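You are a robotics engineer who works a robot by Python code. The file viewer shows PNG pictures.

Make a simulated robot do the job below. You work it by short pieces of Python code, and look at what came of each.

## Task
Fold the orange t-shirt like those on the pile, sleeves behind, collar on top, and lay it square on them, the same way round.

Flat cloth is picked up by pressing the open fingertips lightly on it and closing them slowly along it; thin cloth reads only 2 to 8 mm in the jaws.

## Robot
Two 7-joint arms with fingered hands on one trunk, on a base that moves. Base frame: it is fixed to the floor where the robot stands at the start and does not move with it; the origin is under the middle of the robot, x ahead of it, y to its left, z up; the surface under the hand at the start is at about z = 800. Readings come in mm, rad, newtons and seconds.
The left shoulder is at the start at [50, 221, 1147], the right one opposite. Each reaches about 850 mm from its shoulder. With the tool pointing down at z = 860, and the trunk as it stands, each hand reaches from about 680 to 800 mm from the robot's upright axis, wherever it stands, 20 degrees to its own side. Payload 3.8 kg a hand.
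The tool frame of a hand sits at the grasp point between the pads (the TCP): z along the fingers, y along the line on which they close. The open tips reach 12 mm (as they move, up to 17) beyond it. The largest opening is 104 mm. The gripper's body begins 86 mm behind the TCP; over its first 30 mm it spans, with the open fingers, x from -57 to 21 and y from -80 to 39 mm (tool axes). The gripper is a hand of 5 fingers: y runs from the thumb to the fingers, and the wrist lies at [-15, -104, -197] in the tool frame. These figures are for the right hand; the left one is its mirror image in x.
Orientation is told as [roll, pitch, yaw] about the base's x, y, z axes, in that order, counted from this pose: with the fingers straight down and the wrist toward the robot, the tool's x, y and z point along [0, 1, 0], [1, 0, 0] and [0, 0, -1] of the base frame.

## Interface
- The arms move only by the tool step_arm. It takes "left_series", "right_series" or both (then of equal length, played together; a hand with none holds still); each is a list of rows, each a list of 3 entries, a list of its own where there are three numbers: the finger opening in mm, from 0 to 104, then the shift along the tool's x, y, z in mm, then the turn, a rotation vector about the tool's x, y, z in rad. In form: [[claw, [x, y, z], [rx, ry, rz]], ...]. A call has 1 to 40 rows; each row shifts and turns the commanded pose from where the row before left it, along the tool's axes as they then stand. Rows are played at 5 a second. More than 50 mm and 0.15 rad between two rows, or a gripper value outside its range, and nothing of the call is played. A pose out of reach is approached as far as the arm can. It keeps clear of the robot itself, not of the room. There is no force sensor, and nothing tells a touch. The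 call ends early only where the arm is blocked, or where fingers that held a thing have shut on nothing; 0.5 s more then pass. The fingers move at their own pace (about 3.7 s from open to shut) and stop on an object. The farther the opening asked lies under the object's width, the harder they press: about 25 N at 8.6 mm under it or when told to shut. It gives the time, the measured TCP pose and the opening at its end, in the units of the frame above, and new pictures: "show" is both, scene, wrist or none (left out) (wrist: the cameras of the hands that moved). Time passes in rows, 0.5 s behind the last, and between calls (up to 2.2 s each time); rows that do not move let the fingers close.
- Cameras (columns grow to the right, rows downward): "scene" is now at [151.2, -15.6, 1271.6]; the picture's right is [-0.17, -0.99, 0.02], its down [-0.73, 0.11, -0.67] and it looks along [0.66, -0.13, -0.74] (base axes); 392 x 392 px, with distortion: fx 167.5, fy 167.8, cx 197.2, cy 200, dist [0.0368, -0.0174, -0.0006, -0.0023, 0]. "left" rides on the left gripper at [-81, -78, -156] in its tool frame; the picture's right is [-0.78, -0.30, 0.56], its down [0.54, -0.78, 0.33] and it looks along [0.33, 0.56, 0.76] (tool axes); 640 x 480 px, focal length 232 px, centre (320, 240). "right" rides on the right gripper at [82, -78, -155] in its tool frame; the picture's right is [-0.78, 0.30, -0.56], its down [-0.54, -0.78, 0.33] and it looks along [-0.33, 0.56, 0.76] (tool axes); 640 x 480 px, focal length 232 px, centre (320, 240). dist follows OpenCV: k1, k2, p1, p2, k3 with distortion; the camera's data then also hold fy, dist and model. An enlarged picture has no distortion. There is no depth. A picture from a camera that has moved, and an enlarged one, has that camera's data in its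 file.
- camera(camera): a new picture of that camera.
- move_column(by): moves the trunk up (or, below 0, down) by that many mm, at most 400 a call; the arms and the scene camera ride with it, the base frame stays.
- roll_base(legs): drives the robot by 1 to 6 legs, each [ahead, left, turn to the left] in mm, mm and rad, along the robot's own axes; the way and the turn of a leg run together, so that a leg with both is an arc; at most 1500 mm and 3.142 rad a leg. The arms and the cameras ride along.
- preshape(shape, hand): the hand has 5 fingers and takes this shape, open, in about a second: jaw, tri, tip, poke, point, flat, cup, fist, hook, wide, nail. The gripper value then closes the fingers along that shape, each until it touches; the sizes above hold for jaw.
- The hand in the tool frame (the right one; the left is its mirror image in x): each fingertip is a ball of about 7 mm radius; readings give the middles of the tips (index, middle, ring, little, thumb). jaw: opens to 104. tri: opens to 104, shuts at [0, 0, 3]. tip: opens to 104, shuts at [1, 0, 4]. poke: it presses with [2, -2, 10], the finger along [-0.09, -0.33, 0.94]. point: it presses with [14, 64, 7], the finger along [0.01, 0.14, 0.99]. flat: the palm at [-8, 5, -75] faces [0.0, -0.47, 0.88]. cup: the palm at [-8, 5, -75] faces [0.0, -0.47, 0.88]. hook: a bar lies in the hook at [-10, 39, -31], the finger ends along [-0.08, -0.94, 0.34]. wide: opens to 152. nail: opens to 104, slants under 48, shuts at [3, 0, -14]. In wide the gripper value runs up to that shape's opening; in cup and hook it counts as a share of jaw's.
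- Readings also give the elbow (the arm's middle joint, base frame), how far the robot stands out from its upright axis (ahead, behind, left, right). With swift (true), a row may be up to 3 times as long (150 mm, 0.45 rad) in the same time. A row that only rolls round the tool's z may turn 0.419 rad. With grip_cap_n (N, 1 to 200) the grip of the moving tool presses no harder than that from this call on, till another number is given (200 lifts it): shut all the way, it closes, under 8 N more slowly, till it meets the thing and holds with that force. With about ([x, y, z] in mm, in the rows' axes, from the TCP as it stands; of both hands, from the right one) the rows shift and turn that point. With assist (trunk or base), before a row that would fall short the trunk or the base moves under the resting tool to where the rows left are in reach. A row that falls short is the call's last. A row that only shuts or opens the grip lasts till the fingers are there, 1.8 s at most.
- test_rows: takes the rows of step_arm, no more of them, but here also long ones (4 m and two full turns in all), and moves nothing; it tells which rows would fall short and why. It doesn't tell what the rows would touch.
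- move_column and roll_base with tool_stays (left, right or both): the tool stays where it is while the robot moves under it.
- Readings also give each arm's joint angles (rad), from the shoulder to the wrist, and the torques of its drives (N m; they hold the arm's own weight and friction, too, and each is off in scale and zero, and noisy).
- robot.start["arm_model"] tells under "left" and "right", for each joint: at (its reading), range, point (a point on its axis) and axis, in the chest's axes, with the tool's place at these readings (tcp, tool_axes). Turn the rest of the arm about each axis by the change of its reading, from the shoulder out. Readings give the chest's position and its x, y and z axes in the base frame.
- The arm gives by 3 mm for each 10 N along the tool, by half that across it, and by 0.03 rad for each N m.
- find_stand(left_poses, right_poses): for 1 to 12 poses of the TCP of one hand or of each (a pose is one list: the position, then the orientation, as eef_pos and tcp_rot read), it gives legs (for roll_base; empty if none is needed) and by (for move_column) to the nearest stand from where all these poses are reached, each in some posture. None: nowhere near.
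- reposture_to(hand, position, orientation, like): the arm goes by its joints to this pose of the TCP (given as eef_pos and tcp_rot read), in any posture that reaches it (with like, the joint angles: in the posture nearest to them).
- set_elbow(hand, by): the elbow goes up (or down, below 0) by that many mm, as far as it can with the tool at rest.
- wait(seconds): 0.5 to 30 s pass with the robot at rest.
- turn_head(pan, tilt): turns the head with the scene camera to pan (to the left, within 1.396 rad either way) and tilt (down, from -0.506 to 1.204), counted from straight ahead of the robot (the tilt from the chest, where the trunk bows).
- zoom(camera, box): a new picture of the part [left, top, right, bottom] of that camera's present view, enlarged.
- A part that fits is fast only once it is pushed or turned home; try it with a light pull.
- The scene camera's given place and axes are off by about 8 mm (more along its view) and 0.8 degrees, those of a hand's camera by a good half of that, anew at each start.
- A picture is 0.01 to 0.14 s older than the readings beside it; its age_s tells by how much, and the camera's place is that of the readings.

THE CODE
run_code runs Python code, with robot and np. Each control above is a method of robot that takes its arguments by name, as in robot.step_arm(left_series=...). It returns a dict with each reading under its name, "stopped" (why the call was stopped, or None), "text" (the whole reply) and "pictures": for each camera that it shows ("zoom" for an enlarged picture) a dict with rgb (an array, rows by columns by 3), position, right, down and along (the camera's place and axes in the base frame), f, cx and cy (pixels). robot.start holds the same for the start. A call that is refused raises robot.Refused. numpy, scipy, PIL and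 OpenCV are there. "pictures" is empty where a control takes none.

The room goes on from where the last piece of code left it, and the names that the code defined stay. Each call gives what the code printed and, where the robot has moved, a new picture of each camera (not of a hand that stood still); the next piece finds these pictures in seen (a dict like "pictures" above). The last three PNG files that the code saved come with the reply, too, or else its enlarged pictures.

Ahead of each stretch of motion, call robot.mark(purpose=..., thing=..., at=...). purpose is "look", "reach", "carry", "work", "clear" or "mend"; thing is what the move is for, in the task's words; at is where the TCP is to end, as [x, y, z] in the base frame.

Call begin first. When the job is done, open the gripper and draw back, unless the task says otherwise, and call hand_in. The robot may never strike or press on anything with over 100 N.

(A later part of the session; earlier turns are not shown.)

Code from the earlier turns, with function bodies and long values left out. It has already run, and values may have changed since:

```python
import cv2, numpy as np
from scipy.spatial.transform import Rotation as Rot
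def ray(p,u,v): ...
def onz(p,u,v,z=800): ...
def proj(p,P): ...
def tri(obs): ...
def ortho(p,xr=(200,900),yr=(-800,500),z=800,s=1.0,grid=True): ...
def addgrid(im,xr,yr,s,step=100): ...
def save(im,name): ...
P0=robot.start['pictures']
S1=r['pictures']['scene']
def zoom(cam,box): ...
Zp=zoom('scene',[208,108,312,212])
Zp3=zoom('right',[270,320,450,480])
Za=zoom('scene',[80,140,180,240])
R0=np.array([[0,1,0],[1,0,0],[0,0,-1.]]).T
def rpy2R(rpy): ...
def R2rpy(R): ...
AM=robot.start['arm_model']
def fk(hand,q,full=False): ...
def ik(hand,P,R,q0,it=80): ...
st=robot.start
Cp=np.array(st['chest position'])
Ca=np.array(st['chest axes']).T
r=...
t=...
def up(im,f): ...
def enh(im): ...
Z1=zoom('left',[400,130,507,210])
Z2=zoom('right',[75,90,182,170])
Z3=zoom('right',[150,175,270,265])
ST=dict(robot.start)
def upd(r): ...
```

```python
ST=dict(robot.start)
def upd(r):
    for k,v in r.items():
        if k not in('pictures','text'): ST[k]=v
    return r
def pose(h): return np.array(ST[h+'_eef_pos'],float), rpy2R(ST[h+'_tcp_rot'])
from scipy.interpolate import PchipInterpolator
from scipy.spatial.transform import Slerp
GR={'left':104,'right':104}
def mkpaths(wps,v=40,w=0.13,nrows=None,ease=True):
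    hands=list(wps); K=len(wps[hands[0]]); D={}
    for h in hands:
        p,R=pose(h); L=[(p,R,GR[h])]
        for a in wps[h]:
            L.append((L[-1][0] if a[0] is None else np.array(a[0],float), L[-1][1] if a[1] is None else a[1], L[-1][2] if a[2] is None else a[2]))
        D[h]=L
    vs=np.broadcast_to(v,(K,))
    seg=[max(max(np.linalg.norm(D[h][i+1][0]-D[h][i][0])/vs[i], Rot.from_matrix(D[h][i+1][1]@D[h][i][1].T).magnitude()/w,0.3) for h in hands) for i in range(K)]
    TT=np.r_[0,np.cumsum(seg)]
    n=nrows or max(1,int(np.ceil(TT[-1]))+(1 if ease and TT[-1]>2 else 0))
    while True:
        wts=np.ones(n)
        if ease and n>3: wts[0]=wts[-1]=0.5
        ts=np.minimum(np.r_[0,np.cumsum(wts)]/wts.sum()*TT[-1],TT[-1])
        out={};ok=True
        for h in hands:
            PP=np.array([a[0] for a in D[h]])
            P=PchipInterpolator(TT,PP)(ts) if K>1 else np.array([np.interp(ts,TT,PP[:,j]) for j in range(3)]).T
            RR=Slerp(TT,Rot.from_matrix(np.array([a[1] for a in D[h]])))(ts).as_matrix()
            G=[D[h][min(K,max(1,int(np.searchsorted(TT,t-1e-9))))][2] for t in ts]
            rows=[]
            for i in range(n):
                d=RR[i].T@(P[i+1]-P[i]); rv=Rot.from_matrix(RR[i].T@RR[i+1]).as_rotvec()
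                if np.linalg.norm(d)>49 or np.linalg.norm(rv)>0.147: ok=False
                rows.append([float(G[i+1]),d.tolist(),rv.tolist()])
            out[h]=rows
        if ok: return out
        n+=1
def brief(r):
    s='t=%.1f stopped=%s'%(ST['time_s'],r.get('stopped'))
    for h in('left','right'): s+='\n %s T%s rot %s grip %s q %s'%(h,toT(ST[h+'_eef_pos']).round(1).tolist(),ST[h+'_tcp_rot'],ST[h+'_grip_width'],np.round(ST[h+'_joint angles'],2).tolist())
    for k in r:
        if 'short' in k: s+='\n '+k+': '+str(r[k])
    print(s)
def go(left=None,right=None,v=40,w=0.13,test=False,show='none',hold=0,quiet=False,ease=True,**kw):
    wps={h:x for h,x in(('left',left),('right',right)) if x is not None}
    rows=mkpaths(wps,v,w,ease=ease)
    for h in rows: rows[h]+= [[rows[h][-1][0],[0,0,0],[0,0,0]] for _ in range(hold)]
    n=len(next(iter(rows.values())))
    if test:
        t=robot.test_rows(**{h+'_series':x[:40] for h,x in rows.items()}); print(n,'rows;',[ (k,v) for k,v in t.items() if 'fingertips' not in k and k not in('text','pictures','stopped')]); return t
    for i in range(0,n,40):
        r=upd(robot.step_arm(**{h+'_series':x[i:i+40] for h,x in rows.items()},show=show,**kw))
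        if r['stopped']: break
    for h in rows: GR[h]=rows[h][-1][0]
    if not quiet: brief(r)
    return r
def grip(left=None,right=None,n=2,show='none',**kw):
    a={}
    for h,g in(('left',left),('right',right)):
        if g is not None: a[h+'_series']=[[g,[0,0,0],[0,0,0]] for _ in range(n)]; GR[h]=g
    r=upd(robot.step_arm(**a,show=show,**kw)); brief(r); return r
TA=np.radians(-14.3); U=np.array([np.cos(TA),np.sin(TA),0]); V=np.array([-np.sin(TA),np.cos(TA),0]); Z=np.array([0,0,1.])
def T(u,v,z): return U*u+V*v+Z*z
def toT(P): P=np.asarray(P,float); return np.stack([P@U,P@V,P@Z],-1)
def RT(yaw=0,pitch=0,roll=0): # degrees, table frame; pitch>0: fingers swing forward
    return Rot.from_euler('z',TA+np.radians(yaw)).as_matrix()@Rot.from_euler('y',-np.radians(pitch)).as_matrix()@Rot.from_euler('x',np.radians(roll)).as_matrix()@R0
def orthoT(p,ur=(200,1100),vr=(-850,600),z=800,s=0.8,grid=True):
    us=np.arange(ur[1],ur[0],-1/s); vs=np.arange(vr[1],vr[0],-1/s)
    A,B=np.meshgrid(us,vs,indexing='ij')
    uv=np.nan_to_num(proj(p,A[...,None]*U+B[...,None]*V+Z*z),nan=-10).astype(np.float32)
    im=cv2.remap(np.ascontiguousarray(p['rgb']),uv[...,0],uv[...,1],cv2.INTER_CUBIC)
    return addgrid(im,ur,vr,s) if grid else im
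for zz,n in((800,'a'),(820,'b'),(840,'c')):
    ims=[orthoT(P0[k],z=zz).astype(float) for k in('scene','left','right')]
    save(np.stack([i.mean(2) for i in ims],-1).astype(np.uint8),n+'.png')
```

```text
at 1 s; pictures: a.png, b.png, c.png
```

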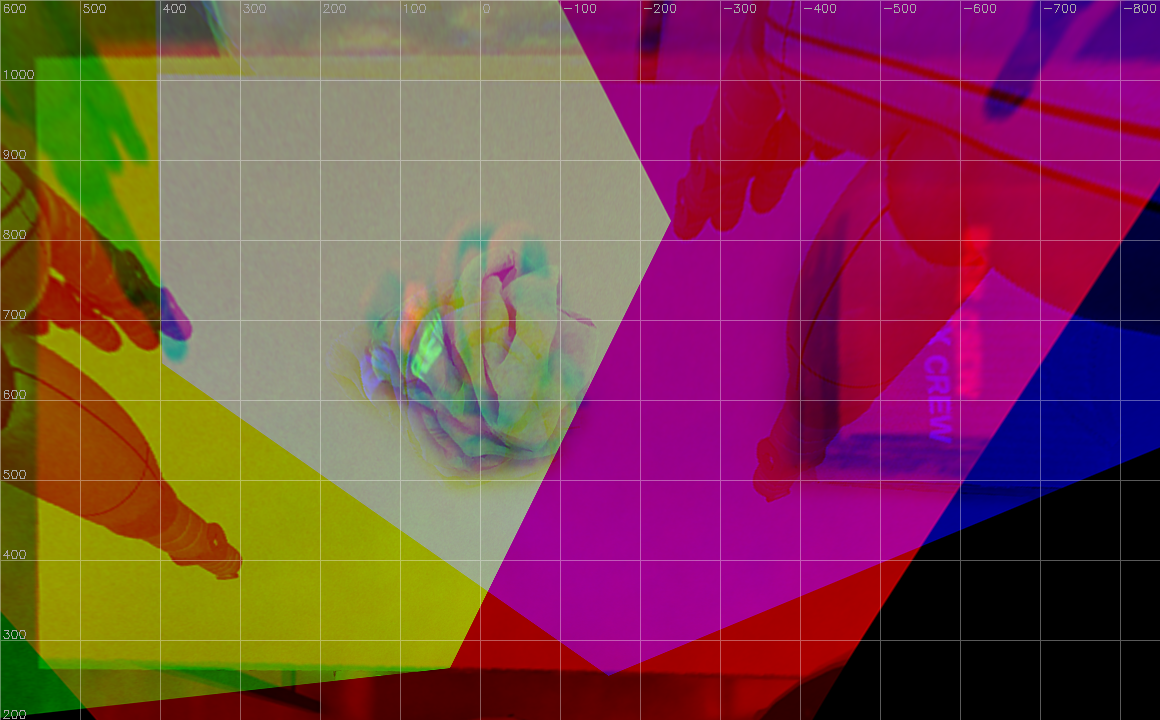

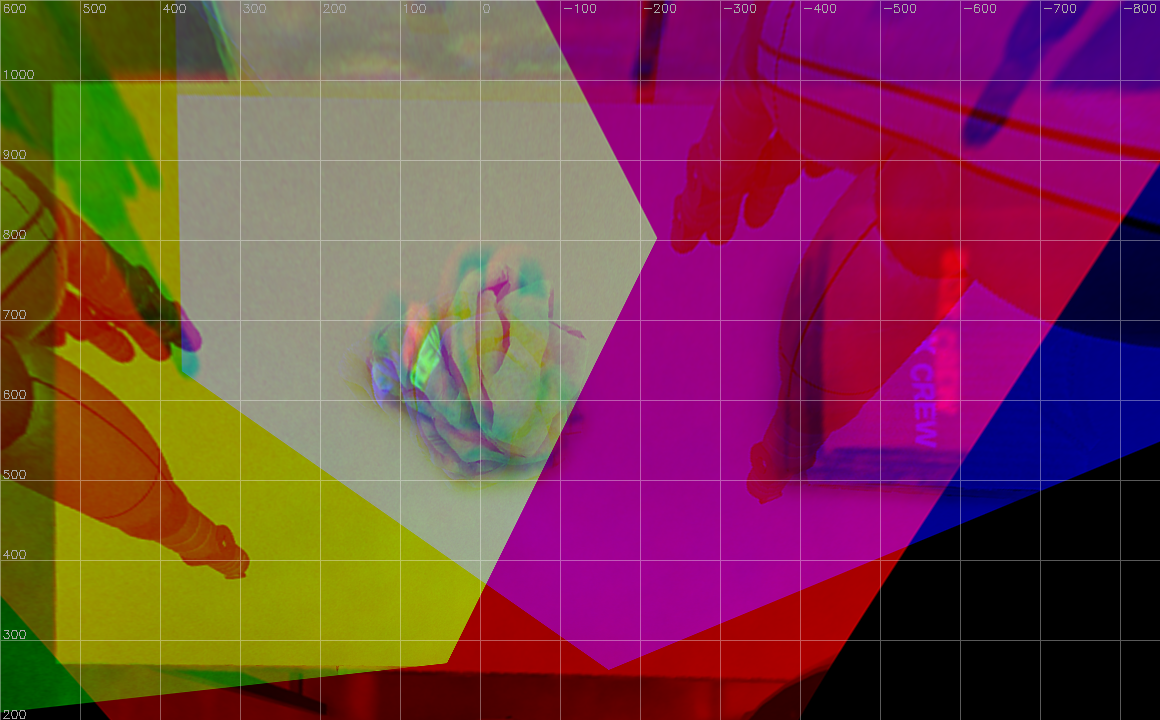

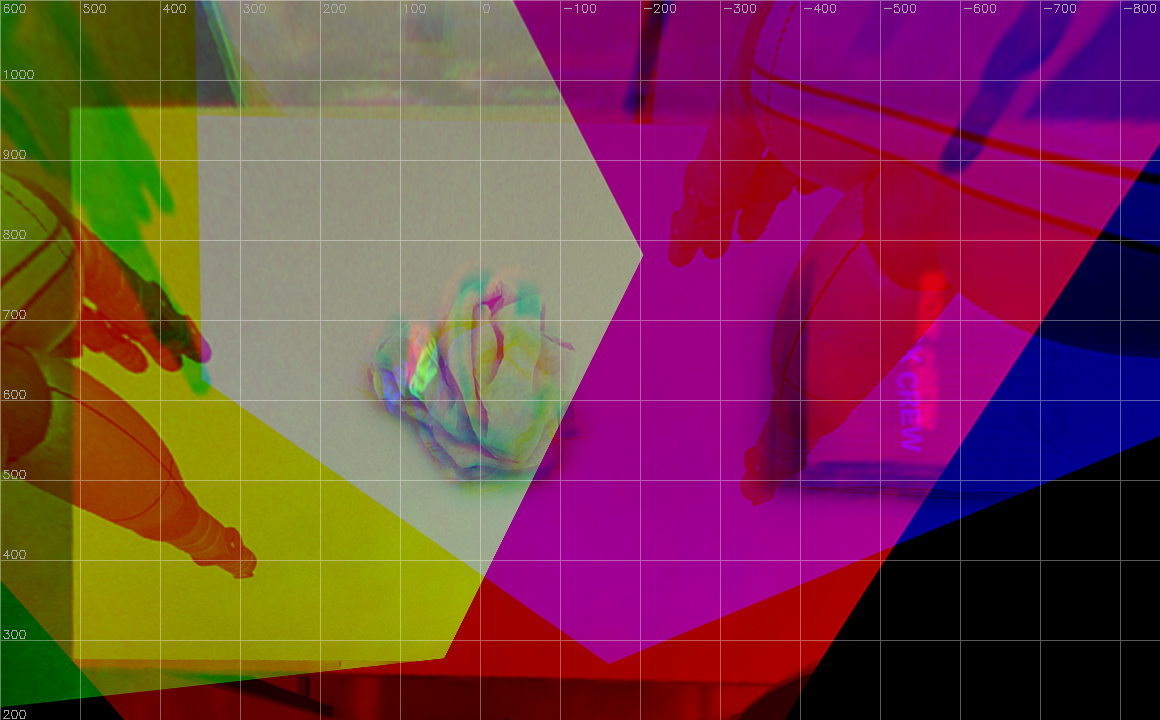

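```python
PICS=[('scene',P0['scene']),('left',P0['left']),('right',P0['right']),('scene',S1)]
def snap(cams=('scene','left','right'),keep=True):
    o={}
    for c in cams:
        o[c]=robot.camera(camera=c)['pictures'][c]
        if keep: PICS.append((c,o[c]))
    return o
robot.mark(purpose='reach',thing='orange t-shirt',at=T(605,112,940).tolist())
r=upd(robot.roll_base(legs=[[0,0,-0.247]])); print(r['robot x, y, heading'],r['stands out'])
r=upd(robot.turn_head(pan=0.0,tilt=0.75))
C1=snap()
r=go(left=[(T(600,112,945),RT(0),90)])
C2=snap(('scene','left'))
```

```text
[0.5, 0.7, -0.254] [560.0, 340.0, 470.0, 580.0]
t=5.7 stopped=None
 left T[600.1, 112.3, 945.6] rot [0.0, 0.0, -0.25] grip 89.3 q [1.51, 0.68, -1.32, 1.7, 0.88, -1.35, 1.01]
 right T[445.1, -342.9, 1094.1] rot [0.002, 0.009, -0.248] grip 103.7 q [0.44, 1.71, 0.1, 2.13, 1.56, -1.3, 0.59]
at 6 s; pictures: scene, right, left
```

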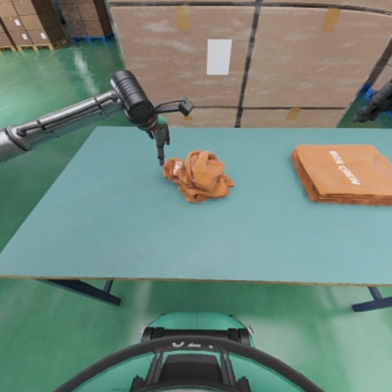

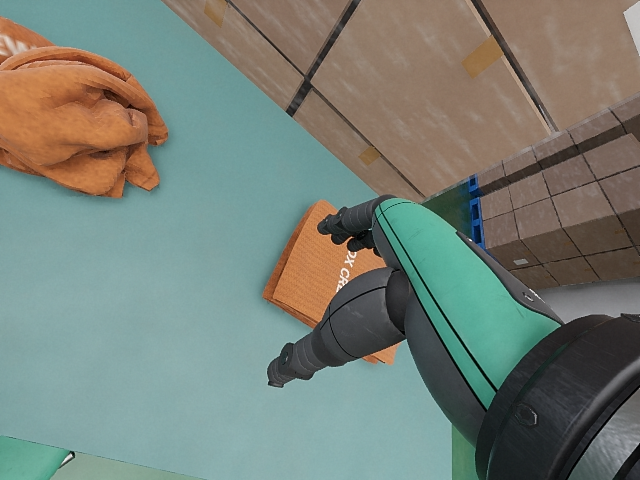

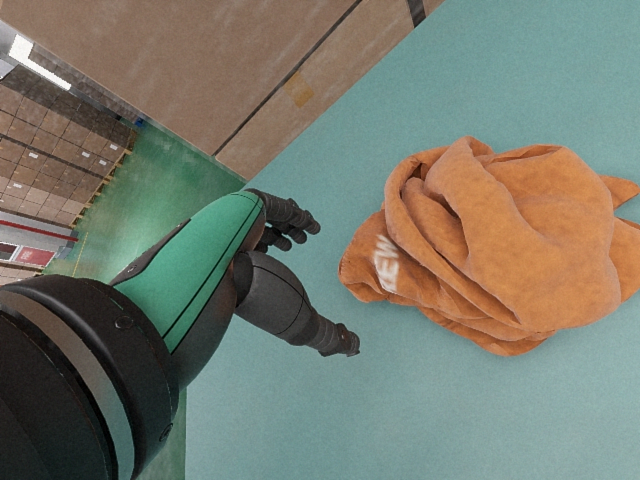

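```python
from scipy.optimize import least_squares
from scipy.ndimage import map_coordinates
def adj(p,x):
    A=np.array([p['right'],p['down'],p['along']],float).T
    u_,_,vt=np.linalg.svd(A);A=u_@vt
    q=dict(p); q['position']=np.array(p['position'])+A@x[:3]
    B=A@Rot.from_rotvec(x[3:6]).as_matrix(); q['right'],q['down'],q['along']=B.T
    return q
def rays(p,uv):
    xy=np.stack([(uv[:,0]-p['cx'])/p['f'],(uv[:,1]-p['cy'])/p.get('fy',p['f'])],-1)
    if p.get('dist') is not None: xy=cv2.undistortPointsIter(xy[:,None,:].astype(float),np.eye(3),np.array(p['dist']),None,None,(3,30,1e-9))[:,0]
    return np.c_[xy,np.ones(len(xy))]
def world(p,d):
    D=d@np.array([p['right'],p['down'],p['along']]); return D/np.linalg.norm(D,axis=1,keepdims=True)
def tablemask(rgb):
    h=cv2.cvtColor(cv2.GaussianBlur(rgb,(0,0),0.7),cv2.COLOR_RGB2HSV)
    return (h[...,0]>80)&(h[...,0]<100)&(h[...,1]>35)&(h[...,1]<125)&(h[...,2]>85)
def edgepts(p,TBL):
    h,un,uf,vl,vr=TBL; out=[]
    m=tablemask(p['rgb']).astype(np.float32); g=cv2.GaussianBlur(p['rgb'].astype(np.float32),(0,0),0.7); H,W=m.shape
    for k,(a,b,nrm) in enumerate([(T(un,vl,h),T(un,vr,h),-U),(T(uf,vl,h),T(uf,vr,h),U),(T(un,vl,h),T(uf,vl,h),V),(T(un,vr,h),T(uf,vr,h),-V)]):
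        pts=[]
        for s in np.linspace(0.04,0.96,60):
            X=a+(b-a)*s; c=proj(p,X); c1=proj(p,X+(b-a)*0.002); c2=proj(p,X+nrm*3)
            if not np.isfinite(c).all() or not np.isfinite(c1).all() or not(14<c[0]<W-14 and 14<c[1]<H-14): continue
            t=(c1-c)/np.linalg.norm(c1-c); n=np.array([-t[1],t[0]]); n*=np.sign(n@(c2-c))
            ss=np.arange(-13,13.01,0.25); L=c+ss[:,None]*n
            mm=map_coordinates(m,[L[:,1],L[:,0]],order=1)>0.5
            if not mm[:8].all() or mm[-8:].any(): continue
            i=np.argmin(mm); col=np.stack([map_coordinates(g[...,j],[L[:,1],L[:,0]],order=1) for j in range(3)],-1)
            gr=np.linalg.norm(np.gradient(col,axis=0),axis=1); lo=max(0,i-6); j=lo+np.argmax(gr[lo:i+6]); pts.append(L[j])
        if len(pts)>=6:
            d=rays(p,np.array(pts)); best=None
            for _ in range(200):
                i,j=np.random.choice(len(d),2,replace=False); l=np.cross(d[i],d[j]); l/=np.linalg.norm(l[:2]); inl=np.abs(d@l)*p['f']<0.7
                if best is None or inl.sum()>best.sum(): best=inl
            if best.sum()>=6:
                dd=d[best]; out.append((k,dd[np.linspace(0,len(dd)-1,5).astype(int)],int(best.sum())))
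    return out
EDG=[edgepts(p,(815,265,1000,535,-1050)) for c,p in PICS]
for (c,p),e in zip(PICS,EDG): print(c,[(k,n) for k,d,n in e])
sift=cv2.SIFT_create(contrastThreshold=0.015)
def feats(p):
    g=cv2.cvtColor(up(p['rgb'],2),cv2.COLOR_RGB2GRAY); k,d=sift.detectAndCompute(g,None)
    return (np.array([a.pt for a in k])+0.5)/2-0.5,d
FE=[feats(p) for c,p in PICS]
def match(i,j):
    m=cv2.BFMatcher().knnMatch(FE[i][1],FE[j][1],k=2); m=[a for a,b in m if a.distance<0.72*b.distance]
    if not m: return None
    a=rays(PICS[i][1],FE[i][0][[x.queryIdx for x in m]]); b=rays(PICS[j][1],FE[j][0][[x.trainIdx for x in m]])
    A=world(PICS[i][1],a);B=world(PICS[j][1],b); bl=PICS[j][1]['position']-PICS[i][1]['position']
    n=np.cross(A,bl/np.linalg.norm(bl)); e=np.einsum('ij,ij->i',n,B)/np.linalg.norm(n,axis=1)
    c=np.einsum('ij,ij->i',A,B); ta=(A@bl-c*(B@bl))/(1-c*c)
    ok=(np.abs(e)<0.04)&(ta>230)
    return (a[ok],b[ok]) if ok.sum()>=4 else None
MT={}
for i in range(len(PICS)):
    for j in range(i+1,len(PICS)):
        if np.linalg.norm(PICS[j][1]['position']-PICS[i][1]['position'])>60:
            m=match(i,j)
            if m is not None: MT[i,j]=m
print({k:len(v[0]) for k,v in MT.items()})
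CI={'scene':0,'left':1,'right':2}
def calib(hprior=(805,30)):
    N=len(PICS)
    def res(x):
        co=x[:18].reshape(3,6); tb=x[18:24]; jit=x[24:].reshape(N,6)
        Q=[adj(p,co[CI[c]]+jit[i]) for i,(c,p) in enumerate(PICS)]
        rs=[(co/np.array([[6,6,9,.009,.009,.009],[3.5,3.5,4.5,.005,.005,.005],[3.5,3.5,4.5,.005,.005,.005]])).ravel(),(jit/np.array([1.7,1.7,1.7,.003,.003,.003])).ravel(),[(tb[0]-hprior[0])/hprior[1]]]
        u=np.array([np.cos(tb[1]),np.sin(tb[1]),0]);v=np.array([-u[1],u[0],0]); rb=[]
        for q,e in zip(Q,EDG):
            for k,d,n in e:
                X=(u if k<2 else v)*tb[2+k]+Z*tb[0]; nn=np.cross(X-q['position'],v if k<2 else u); nn/=np.linalg.norm(nn)
                rb.append(world(q,d)@nn/0.003)
        for (i,j),(a,b) in MT.items():
            A=world(Q[i],a);B=world(Q[j],b); bl=Q[j]['position']-Q[i]['position']; n=np.cross(A,bl); n/=np.linalg.norm(n,axis=1,keepdims=True)
            rb.append(np.einsum('ij,ij->i',n,B)/0.004)
        rb=np.concatenate(rb); rb=np.sign(rb)*np.sqrt(2*np.log1p(rb**2/2))
        return np.concatenate(rs+[rb])
    x0=np.r_[np.zeros(18),815,TA,265,1000,535,-1050,np.zeros(6*N)]
    s=least_squares(res,x0,x_scale=np.r_[np.tile([1,1,1,.002,.002,.002],3),1,.002,1,1,1,1,np.tile([1,1,1,.002,.002,.002],N)],max_nfev=60)
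    sd=np.sqrt(np.diag(np.linalg.pinv(s.jac.T@s.jac)))
    np.set_printoptions(suppress=True,precision=4,linewidth=150)
    print(s.x[:18].reshape(3,6)); print('table',s.x[18:24],sd[18:24],'rms',np.sqrt(np.mean(s.fun**2)))
    return s.x
X=calib(); CO={c:X[6*i:6*i+6] for c,i in CI.items()}
```

```text
scene [(0, 35), (1, 49), (2, 46)]
left [(0, 12), (1, 23), (2, 27)]
right [(1, 25)]
scene [(0, 23), (1, 41), (3, 46)]
scene [(0, 35), (1, 53), (2, 51)]
left [(1, 25), (2, 22)]
right [(1, 29)]
scene [(0, 35), (1, 48), (2, 43)]
left [(1, 19), (2, 9)]
{(0, 1): 5, (0, 2): 9, (0, 5): 10, (1, 3): 4, (1, 4): 7, (1, 5): 62, (1, 8): 46, (2, 3): 28, (2, 4): 19, (2, 5): 8, (2, 6): 88, (2, 7): 15, (3, 6): 17, (5, 7): 13, (5, 8): 291, (6, 7): 10}
[[ 2.2467  0.9328 -7.1972 -0.012  -0.0096 -0.0069]
 [ 0.8602  3.9941 -4.9402 -0.0043 -0.0005  0.0095]
 [ 3.0966 -2.6765  7.832   0.0005  0.0076 -0.0025]]
table [  809.0055    -0.2602   253.3933   999.875    551.8264 -1012.5411] [ 5.4479  0.0037  2.6824  8.2298  6.8465 14.059 ] rms 0.6945681149122088
at 6 s; pictures: none, as the robot has not moved
```

```python
TA=-0.26; U=np.array([np.cos(TA),np.sin(TA),0]); V=np.array([-np.sin(TA),np.cos(TA),0])
def cam(c,p): return adj(p,CO[c])
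def zoomc(c,box): return cam(c,zoom(c,box))
ZL=zoomc('left',[310,190,470,310]); ZS=zoomc('scene',[150,135,240,225])
save(up(enh(ZL['rgb']),1.5),'a.png'); save(up(enh(ZS['rgb']),2.5),'b.png')
print(toT(tri([(cam('left',Z1),125/1.5,487/1.5),(cam('right',Z2),263/1.5,145/1.5),(cam('scene',Za),72/2.5,400/2.5)])[0]))
print(toT(tri([(cam('right',Z3),465/1.5,655/1.5),(cam('scene',Za),886/2.5,458/2.5)])[0]))
print(toT(tri([(cam('scene',Zp),560/2.5,513/2.5),(cam('right',Zp3),337,280)])[0]))
save(orthoT(cam('left',C2['left']),(450,800),(-150,250),z=850,s=2.2),'c.png')
```

```text
[615.066  134.2657 871.4199]
[ 574.7938 -125.4525  808.6797]
[ 545.6046 -530.7487  859.9548]
at 6 s; pictures: a.png, b.png, c.png
```

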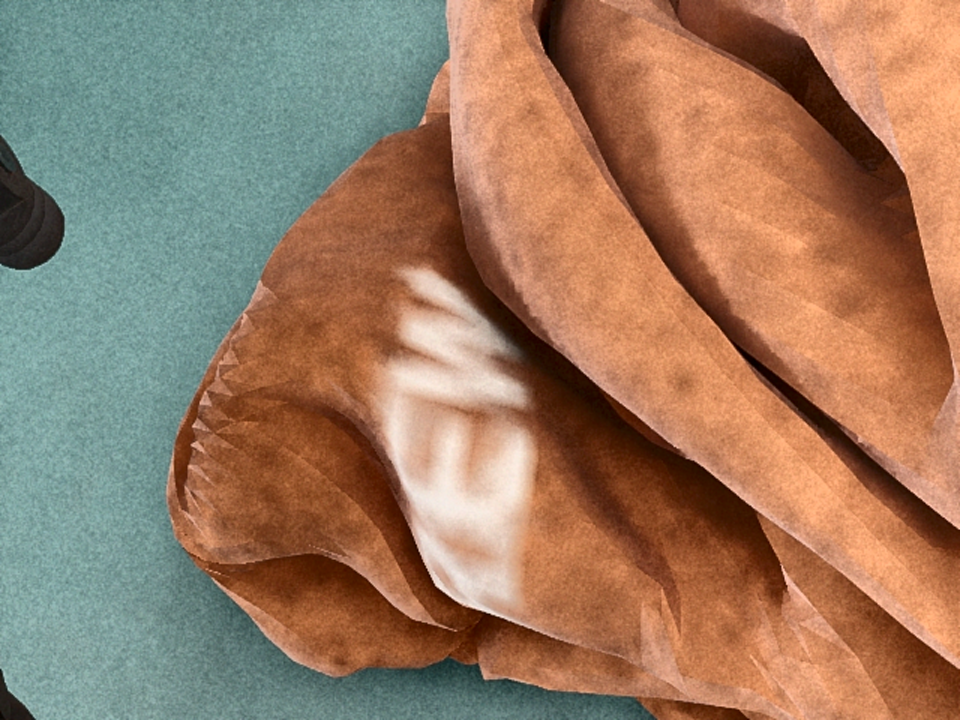

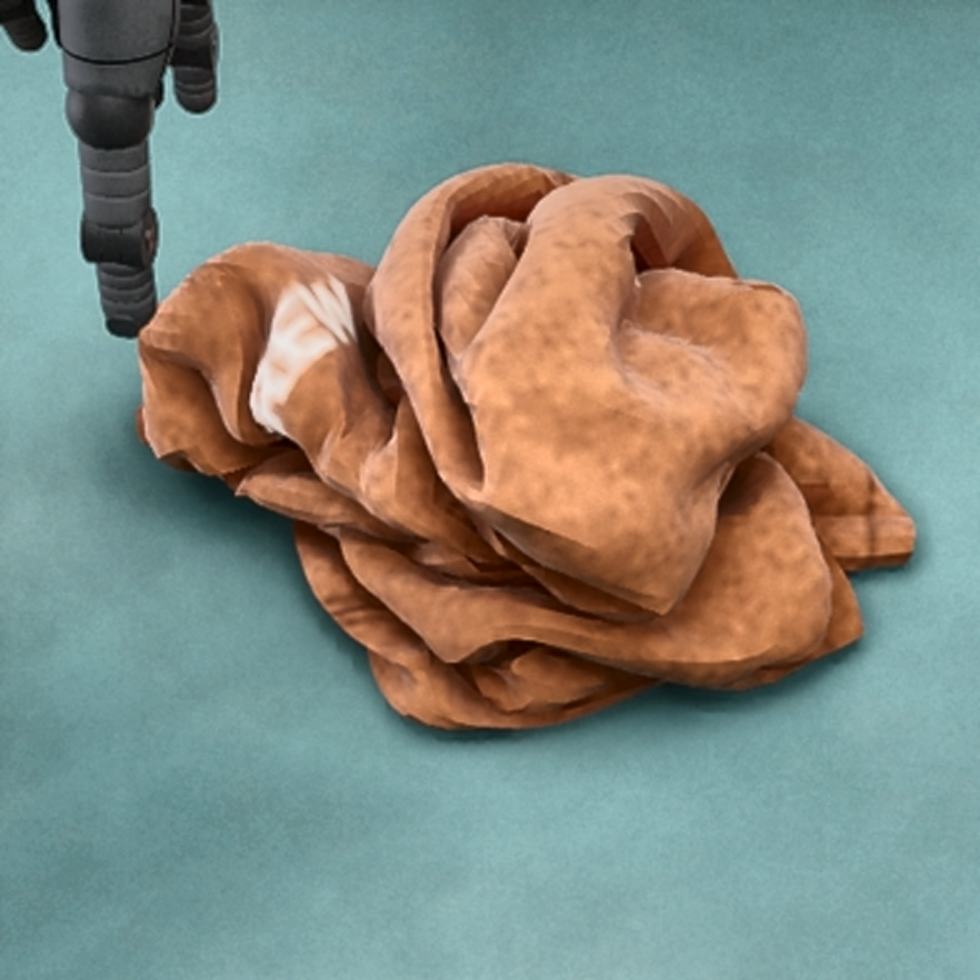

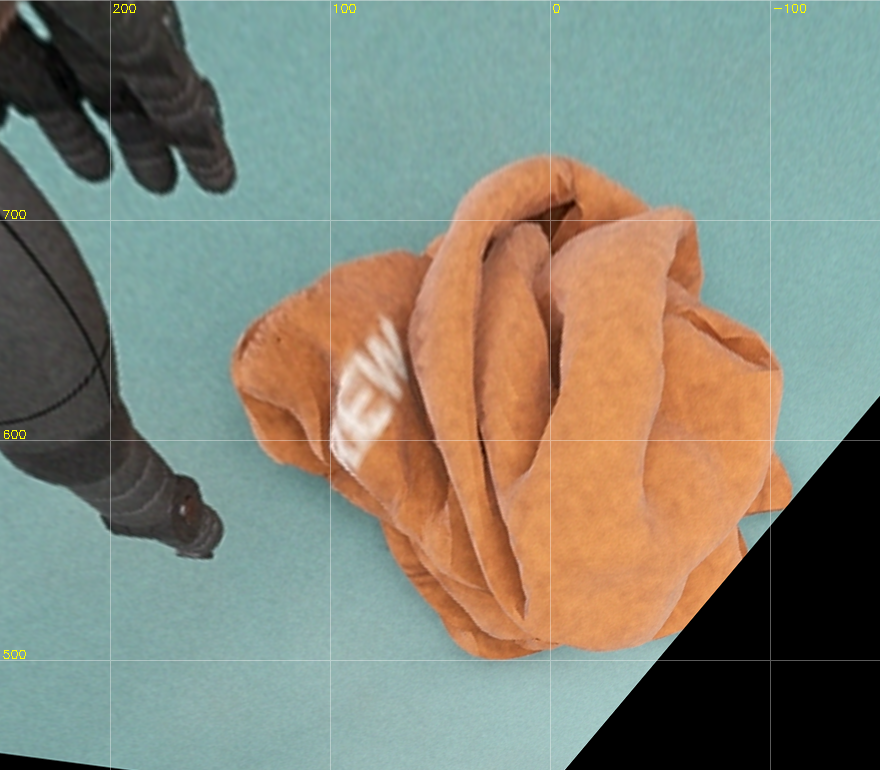

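```python
robot.mark(purpose='reach',thing='orange t-shirt',at=T(626,124,848).tolist())
r=go(left=[(T(624,124,900),RT(0),86),(T(626,124,848),RT(0),86)],v=30)
r=grip(left=0,n=2)
```

```text
t=7.6 stopped=None
 left T[626.1, 123.9, 847.7] rot [0.002, 0.0, -0.258] grip 87.1 q [1.37, 0.62, -1.4, 1.52, 0.76, -1.14, 1.0]
 right T[448.8, -338.1, 1093.9] rot [0.002, 0.009, -0.248] grip 103.7 q [0.44, 1.7, 0.1, 2.13, 1.56, -1.3, 0.59]
t=11.7 stopped=None
 left T[626.5, 123.7, 848.9] rot [0.002, 0.0, -0.258] grip 0.0 q [1.38, 0.62, -1.4, 1.52, 0.77, -1.14, 1.0]
 right T[448.8, -338.2, 1093.9] rot [0.002, 0.009, -0.248] grip 103.7 q [0.44, 1.7, 0.1, 2.13, 1.56, -1.3, 0.59]
at 12 s; pictures: scene, left
```

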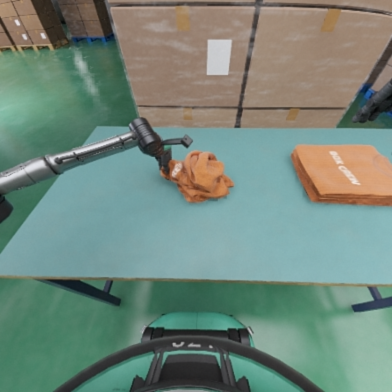

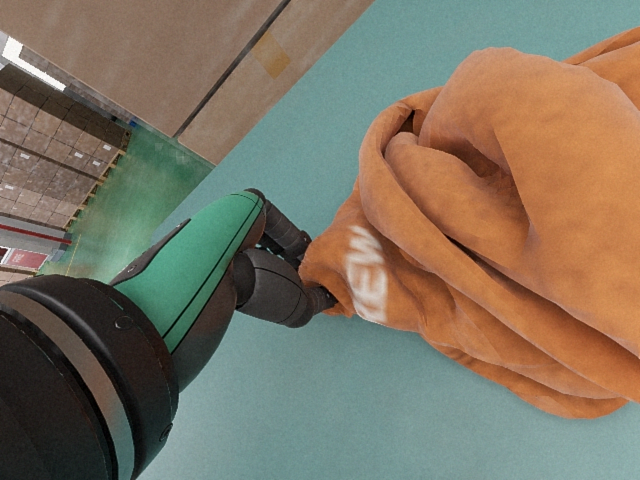

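```python
go(left=[(T(610,110,1050),RT(0,10),0),(T(540,60,1480),RT(-20,55),0)],test=True)
robot.mark(purpose='work',thing='orange t-shirt',at=T(610,110,1080).tolist())
r=go(left=[(T(610,110,1080),RT(0,12),0)],v=35)
```

```text
18 rows; [('every row is in reach', '')]
t=13.8 stopped=None
 left T[609.1, 110.9, 1079.2] rot [0.002, -0.207, -0.262] grip 0.0 q [1.67, 0.67, -1.22, 1.76, 0.87, -1.44, 1.0]
 right T[448.9, -338.2, 1093.8] rot [0.002, 0.009, -0.248] grip 103.7 q [0.44, 1.71, 0.1, 2.13, 1.56, -1.3, 0.59]
at 14 s; pictures: scene, left
```

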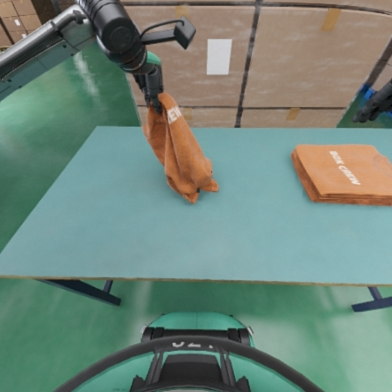

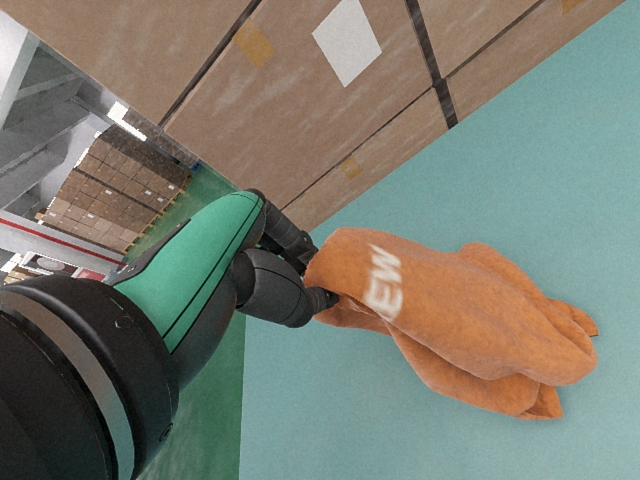

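```python
robot.mark(purpose='work',thing='orange t-shirt',at=T(560,60,1480).tolist())
r=go(left=[(T(560,60,1480),RT(-20,55),0)],v=42)
r=upd(robot.turn_head(pan=0.05,tilt=0.1))
C3=snap(keep=False)
ZS=zoomc('scene',[80,80,310,310]); save(up(enh(ZS['rgb']),2.5),'b.png')
```

```text
t=16.5 stopped=None
 left T[559.0, 61.0, 1480.3] rot [-0.012, -0.96, -0.594] grip 0.0 q [2.11, 0.55, -0.93, 1.58, 0.9, -1.16, 0.7]
 right T[448.8, -338.1, 1093.6] rot [0.002, 0.009, -0.248] grip 103.7 q [0.44, 1.71, 0.1, 2.13, 1.56, -1.3, 0.59]
at 18 s; pictures: scene, left, b.png
```

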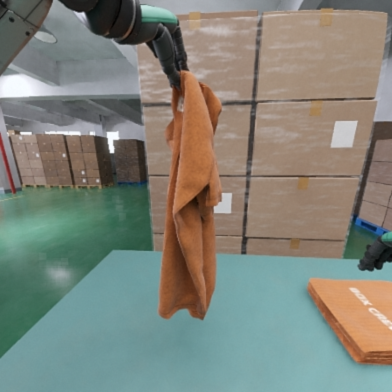

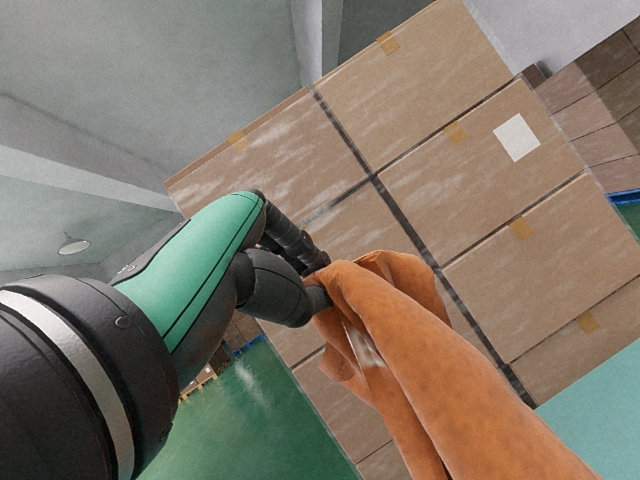

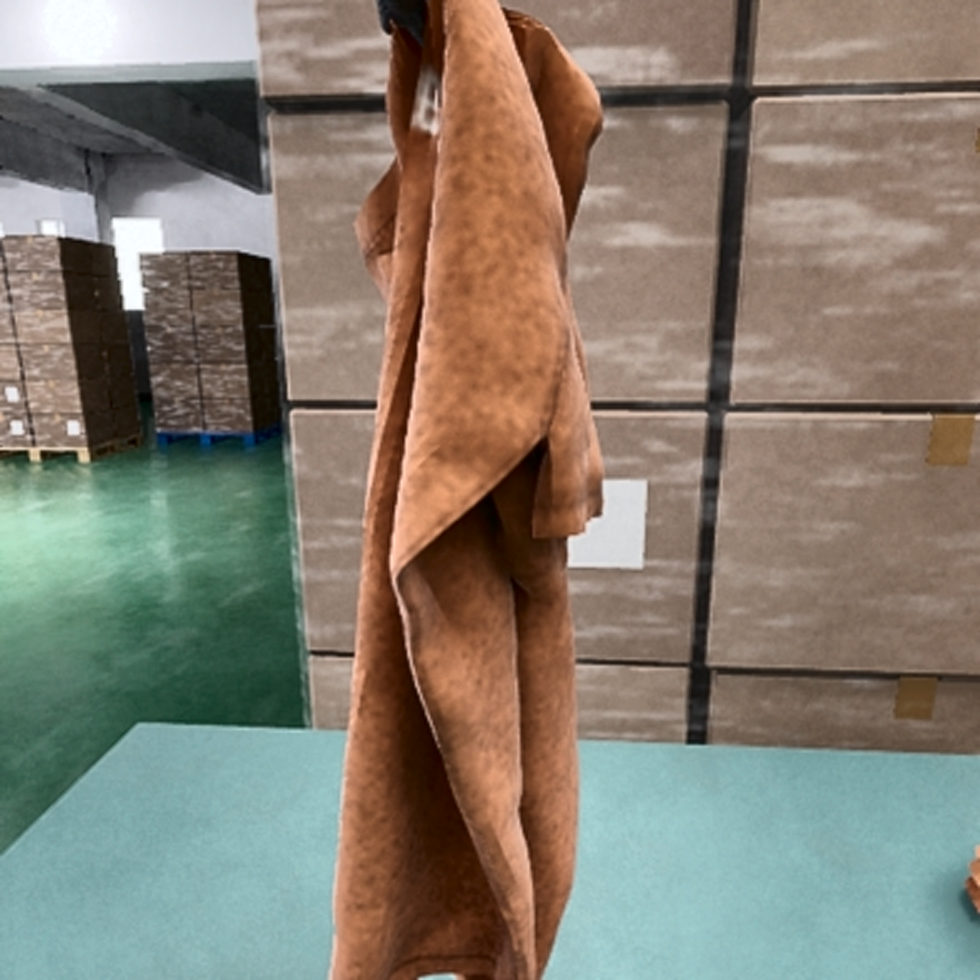

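```python
ZS=zoomc('scene',[150,55,240,145]); save(up(enh(ZS['rgb']),2.5),'a.png')
ZS2=zoomc('scene',[150,135,240,225]); save(up(enh(ZS2['rgb']),2.5),'b.png')
ZL=zoomc('left',[280,230,493,390]); save(up(enh(ZL['rgb']),1.5),'c.png')
```

```text
at 20 s; pictures: a.png, b.png, c.png
```

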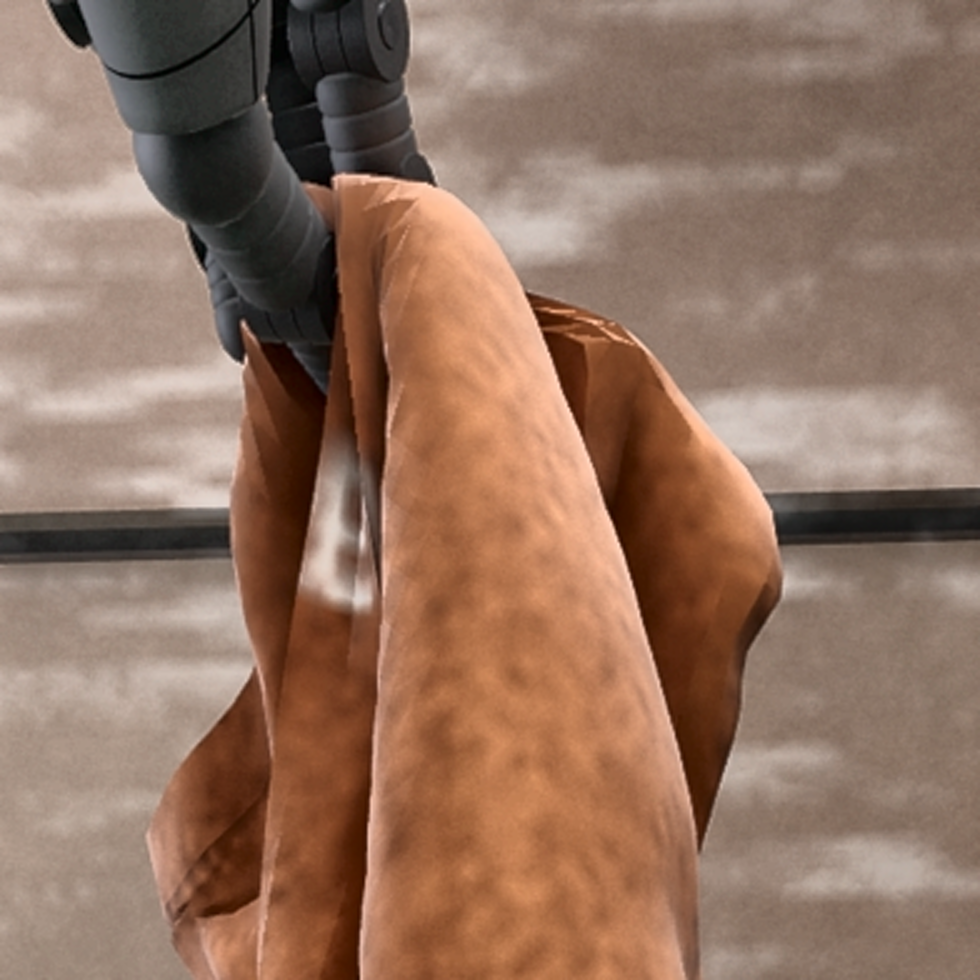

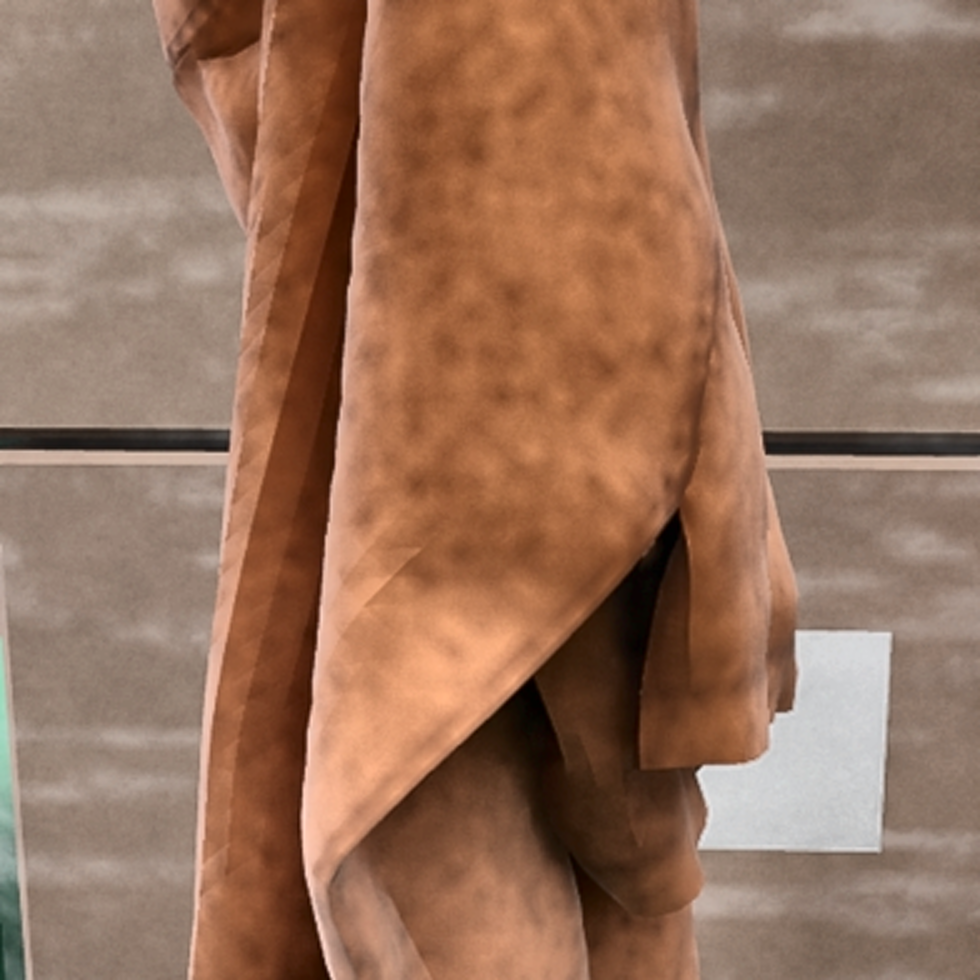

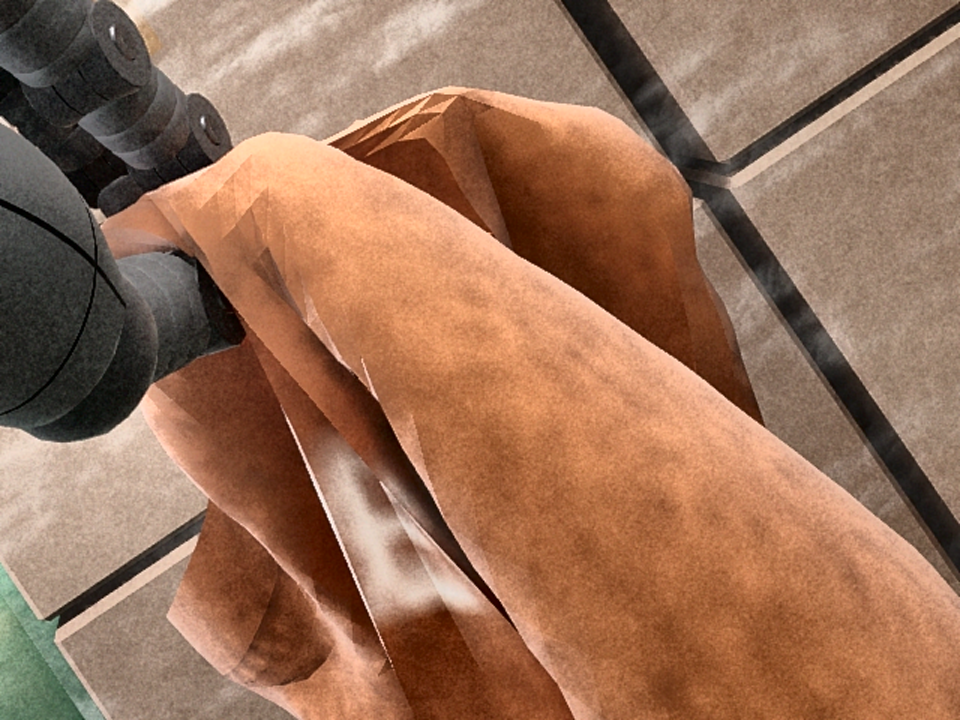

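```python
print(tri([(ZS,780/2.5,560/2.5),(ZL,690/1.5,185/1.5)]), toT(tri([(ZS,780/2.5,560/2.5),(ZL,690/1.5,185/1.5)])[0]))
print(toT(tri([(ZS,620/2.5,328/2.5),(ZL,455/1.5,90/1.5)])[0]))
print(toT(tri([(ZS,150/2.5,838/2.5),(ZL,168/1.5,610/1.5)])[0]))
wp=[(T(590,-170,1340),RT(0,0,80),70)]
t=go(right=wp,test=True)
if 'every row is in reach' in t:
    robot.mark(purpose='reach',thing='orange t-shirt (shoulder)',at=wp[-1][0].tolist())
    r=go(right=wp)
```

```text
(array([ 537.4069, -162.6873, 1430.117 ]), [0.059800944590113626, 0.05980094459015234]) [ 561.1684  -19.0625 1430.117 ]
[ 555.1353   10.344  1469.5819]
[ 631.2916  127.4617 1390.0398]
12 rows; [('every row is in reach', '')]
t=23.3 stopped=None
 left T[558.9, 60.8, 1480.4] rot [-0.014, -0.962, -0.592] grip 0.0 q [2.11, 0.56, -0.92, 1.58, 0.9, -1.16, 0.71]
 right T[590.2, -170.1, 1339.8] rot [1.392, -0.002, -0.257] grip 71.6 q [-0.75, 2.08, 1.27, 1.45, 2.74, -0.7, 0.64]
at 23 s; pictures: scene, right
```

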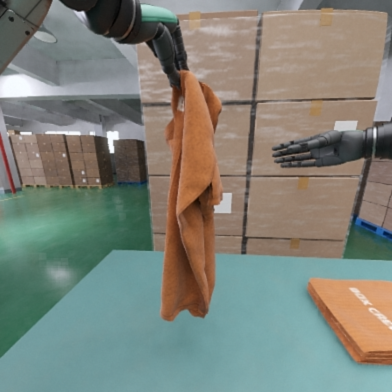

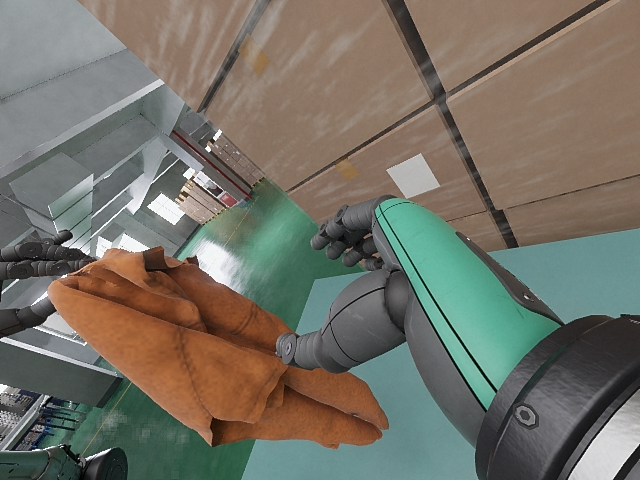

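```python
def view(c,target,half,N=900,upv=None,e=True,name=None):
    p=cam(c,robot.camera(camera=c)['pictures'][c]); H,W=p['rgb'].shape[:2]
    a=np.asarray(target,float)-p['position']; d=np.linalg.norm(a); a/=d
    upv=Z if upv is None else upv
    rt=np.cross(a,upv); rt/=np.linalg.norm(rt); dn=np.cross(a,rt); f=N/2/(half/d)
    q=dict(position=p['position'],right=rt,down=dn,along=a,f=f,cx=N/2,cy=N/2)
    xx,yy=np.meshgrid(np.arange(N),np.arange(N)); Pw=p['position']+d*(a+((xx-N/2)/f)[...,None]*rt+((yy-N/2)/f)[...,None]*dn)
    q['rgb']=mosaic(c,p,Pw)
    if name: save(enh(q['rgb']) if e else q['rgb'],name)
    return q
def mosaic(c,p,Pw,tiles=2):
    H,W=p['rgb'].shape[:2]
    uv=np.nan_to_num(proj(p,Pw),nan=-10).astype(np.float32)
    out=cv2.remap(np.ascontiguousarray(p['rgb']),uv[...,0],uv[...,1],cv2.INTER_CUBIC)
    n0,n1=Pw.shape[:2]
    for i in range(tiles):
      for j in range(tiles):
        sl=(slice(i*n0//tiles,(i+1)*n0//tiles),slice(j*n1//tiles,(j+1)*n1//tiles))
        a=uv[sl].reshape(-1,2); a=a[(a[:,0]>=0)&(a[:,0]<W)&(a[:,1]>=0)&(a[:,1]<H)]
        if len(a)<50: continue
        l,t=a.min(0)-3; r_,b=a.max(0)+3; w=max(r_-l,(b-t)*W/H,W/6); w=min(w,W); h=w*H/W
        cx=np.clip((l+r_)/2,w/2,W-w/2); cy=np.clip((t+b)/2,h/2,H-h/2)
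        if w>0.9*W: continue
        z=zoomc(c,[max(0,cx-w/2),max(0,cy-h/2),min(W,cx+w/2),min(H,cy+h/2)])
        u2=np.nan_to_num(proj(z,Pw[sl]),nan=-10).astype(np.float32); hh,ww=z['rgb'].shape[:2]
        ok=(u2[...,0]>1)&(u2[...,0]<ww-2)&(u2[...,1]>1)&(u2[...,1]<hh-2)
        im=cv2.remap(np.ascontiguousarray(z['rgb']),u2[...,0],u2[...,1],cv2.INTER_CUBIC)
        out[sl][ok]=im[ok]
    return out
VR=view('right',T(580,20,1340),190,name='a.png')
VS=view('scene',T(560,20,1340),190,name='b.png')
```

```text
at 24 s; pictures: a.png, b.png
```

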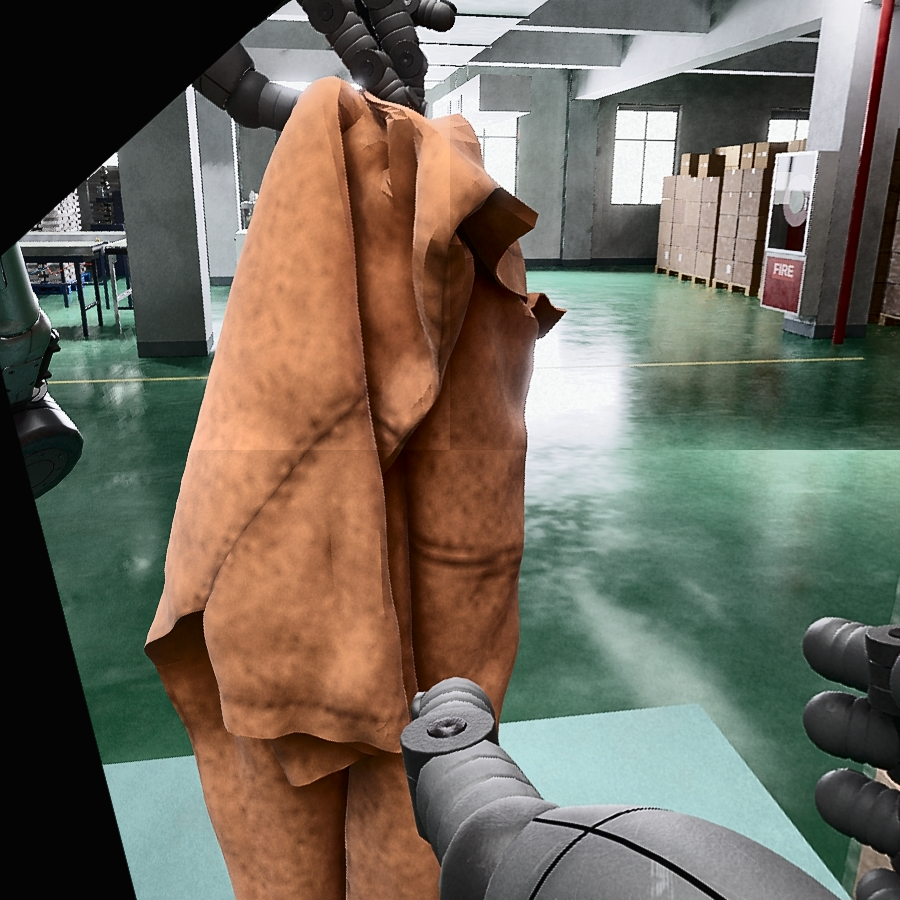

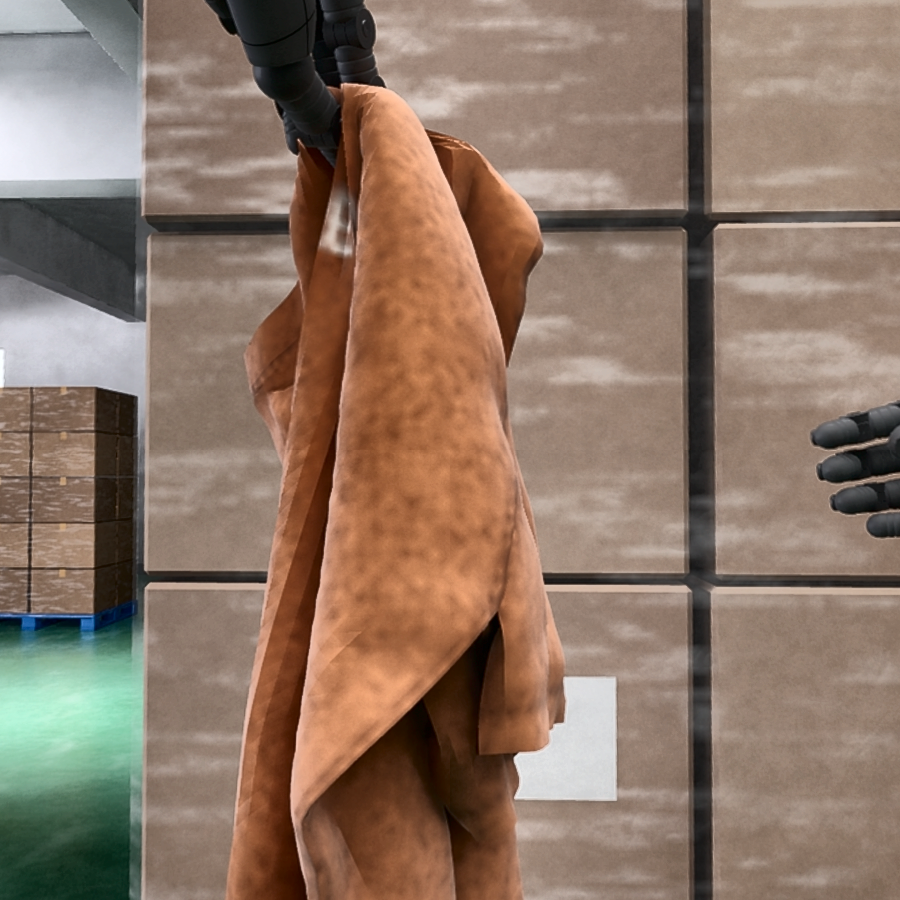

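```python
def tt(*obs):
    X,e=tri(list(obs)); return toT(X).round(1),np.round(e,1)
print(tt((VR,207,608),(VS,499,613)))
print(tt((VR,225,732),(VS,480,753)))
print(tt((VR,430,240),(VS,541,245)))
print(tt((VR,395,113),(VS,468,143)))
VR2=view('right',T(565,-5,1385),90,name='a.png')
VS2=view('scene',T(565,-5,1385),90,name='b.png')
VL2=view('left',T(565,-5,1385),90,name='c.png')
```

```text
(array([ 477.8,    0.9, 1284.4]), array([1., 1.]))
(array([ 481.6,    3.7, 1231.6]), array([5.4, 5.4]))
(array([ 566. ,  -18.9, 1428.2]), array([0., 0.]))
(array([ 558.6,   12.3, 1470.7]), array([0.5, 0.5]))
at 24 s; pictures: a.png, b.png, c.png
```

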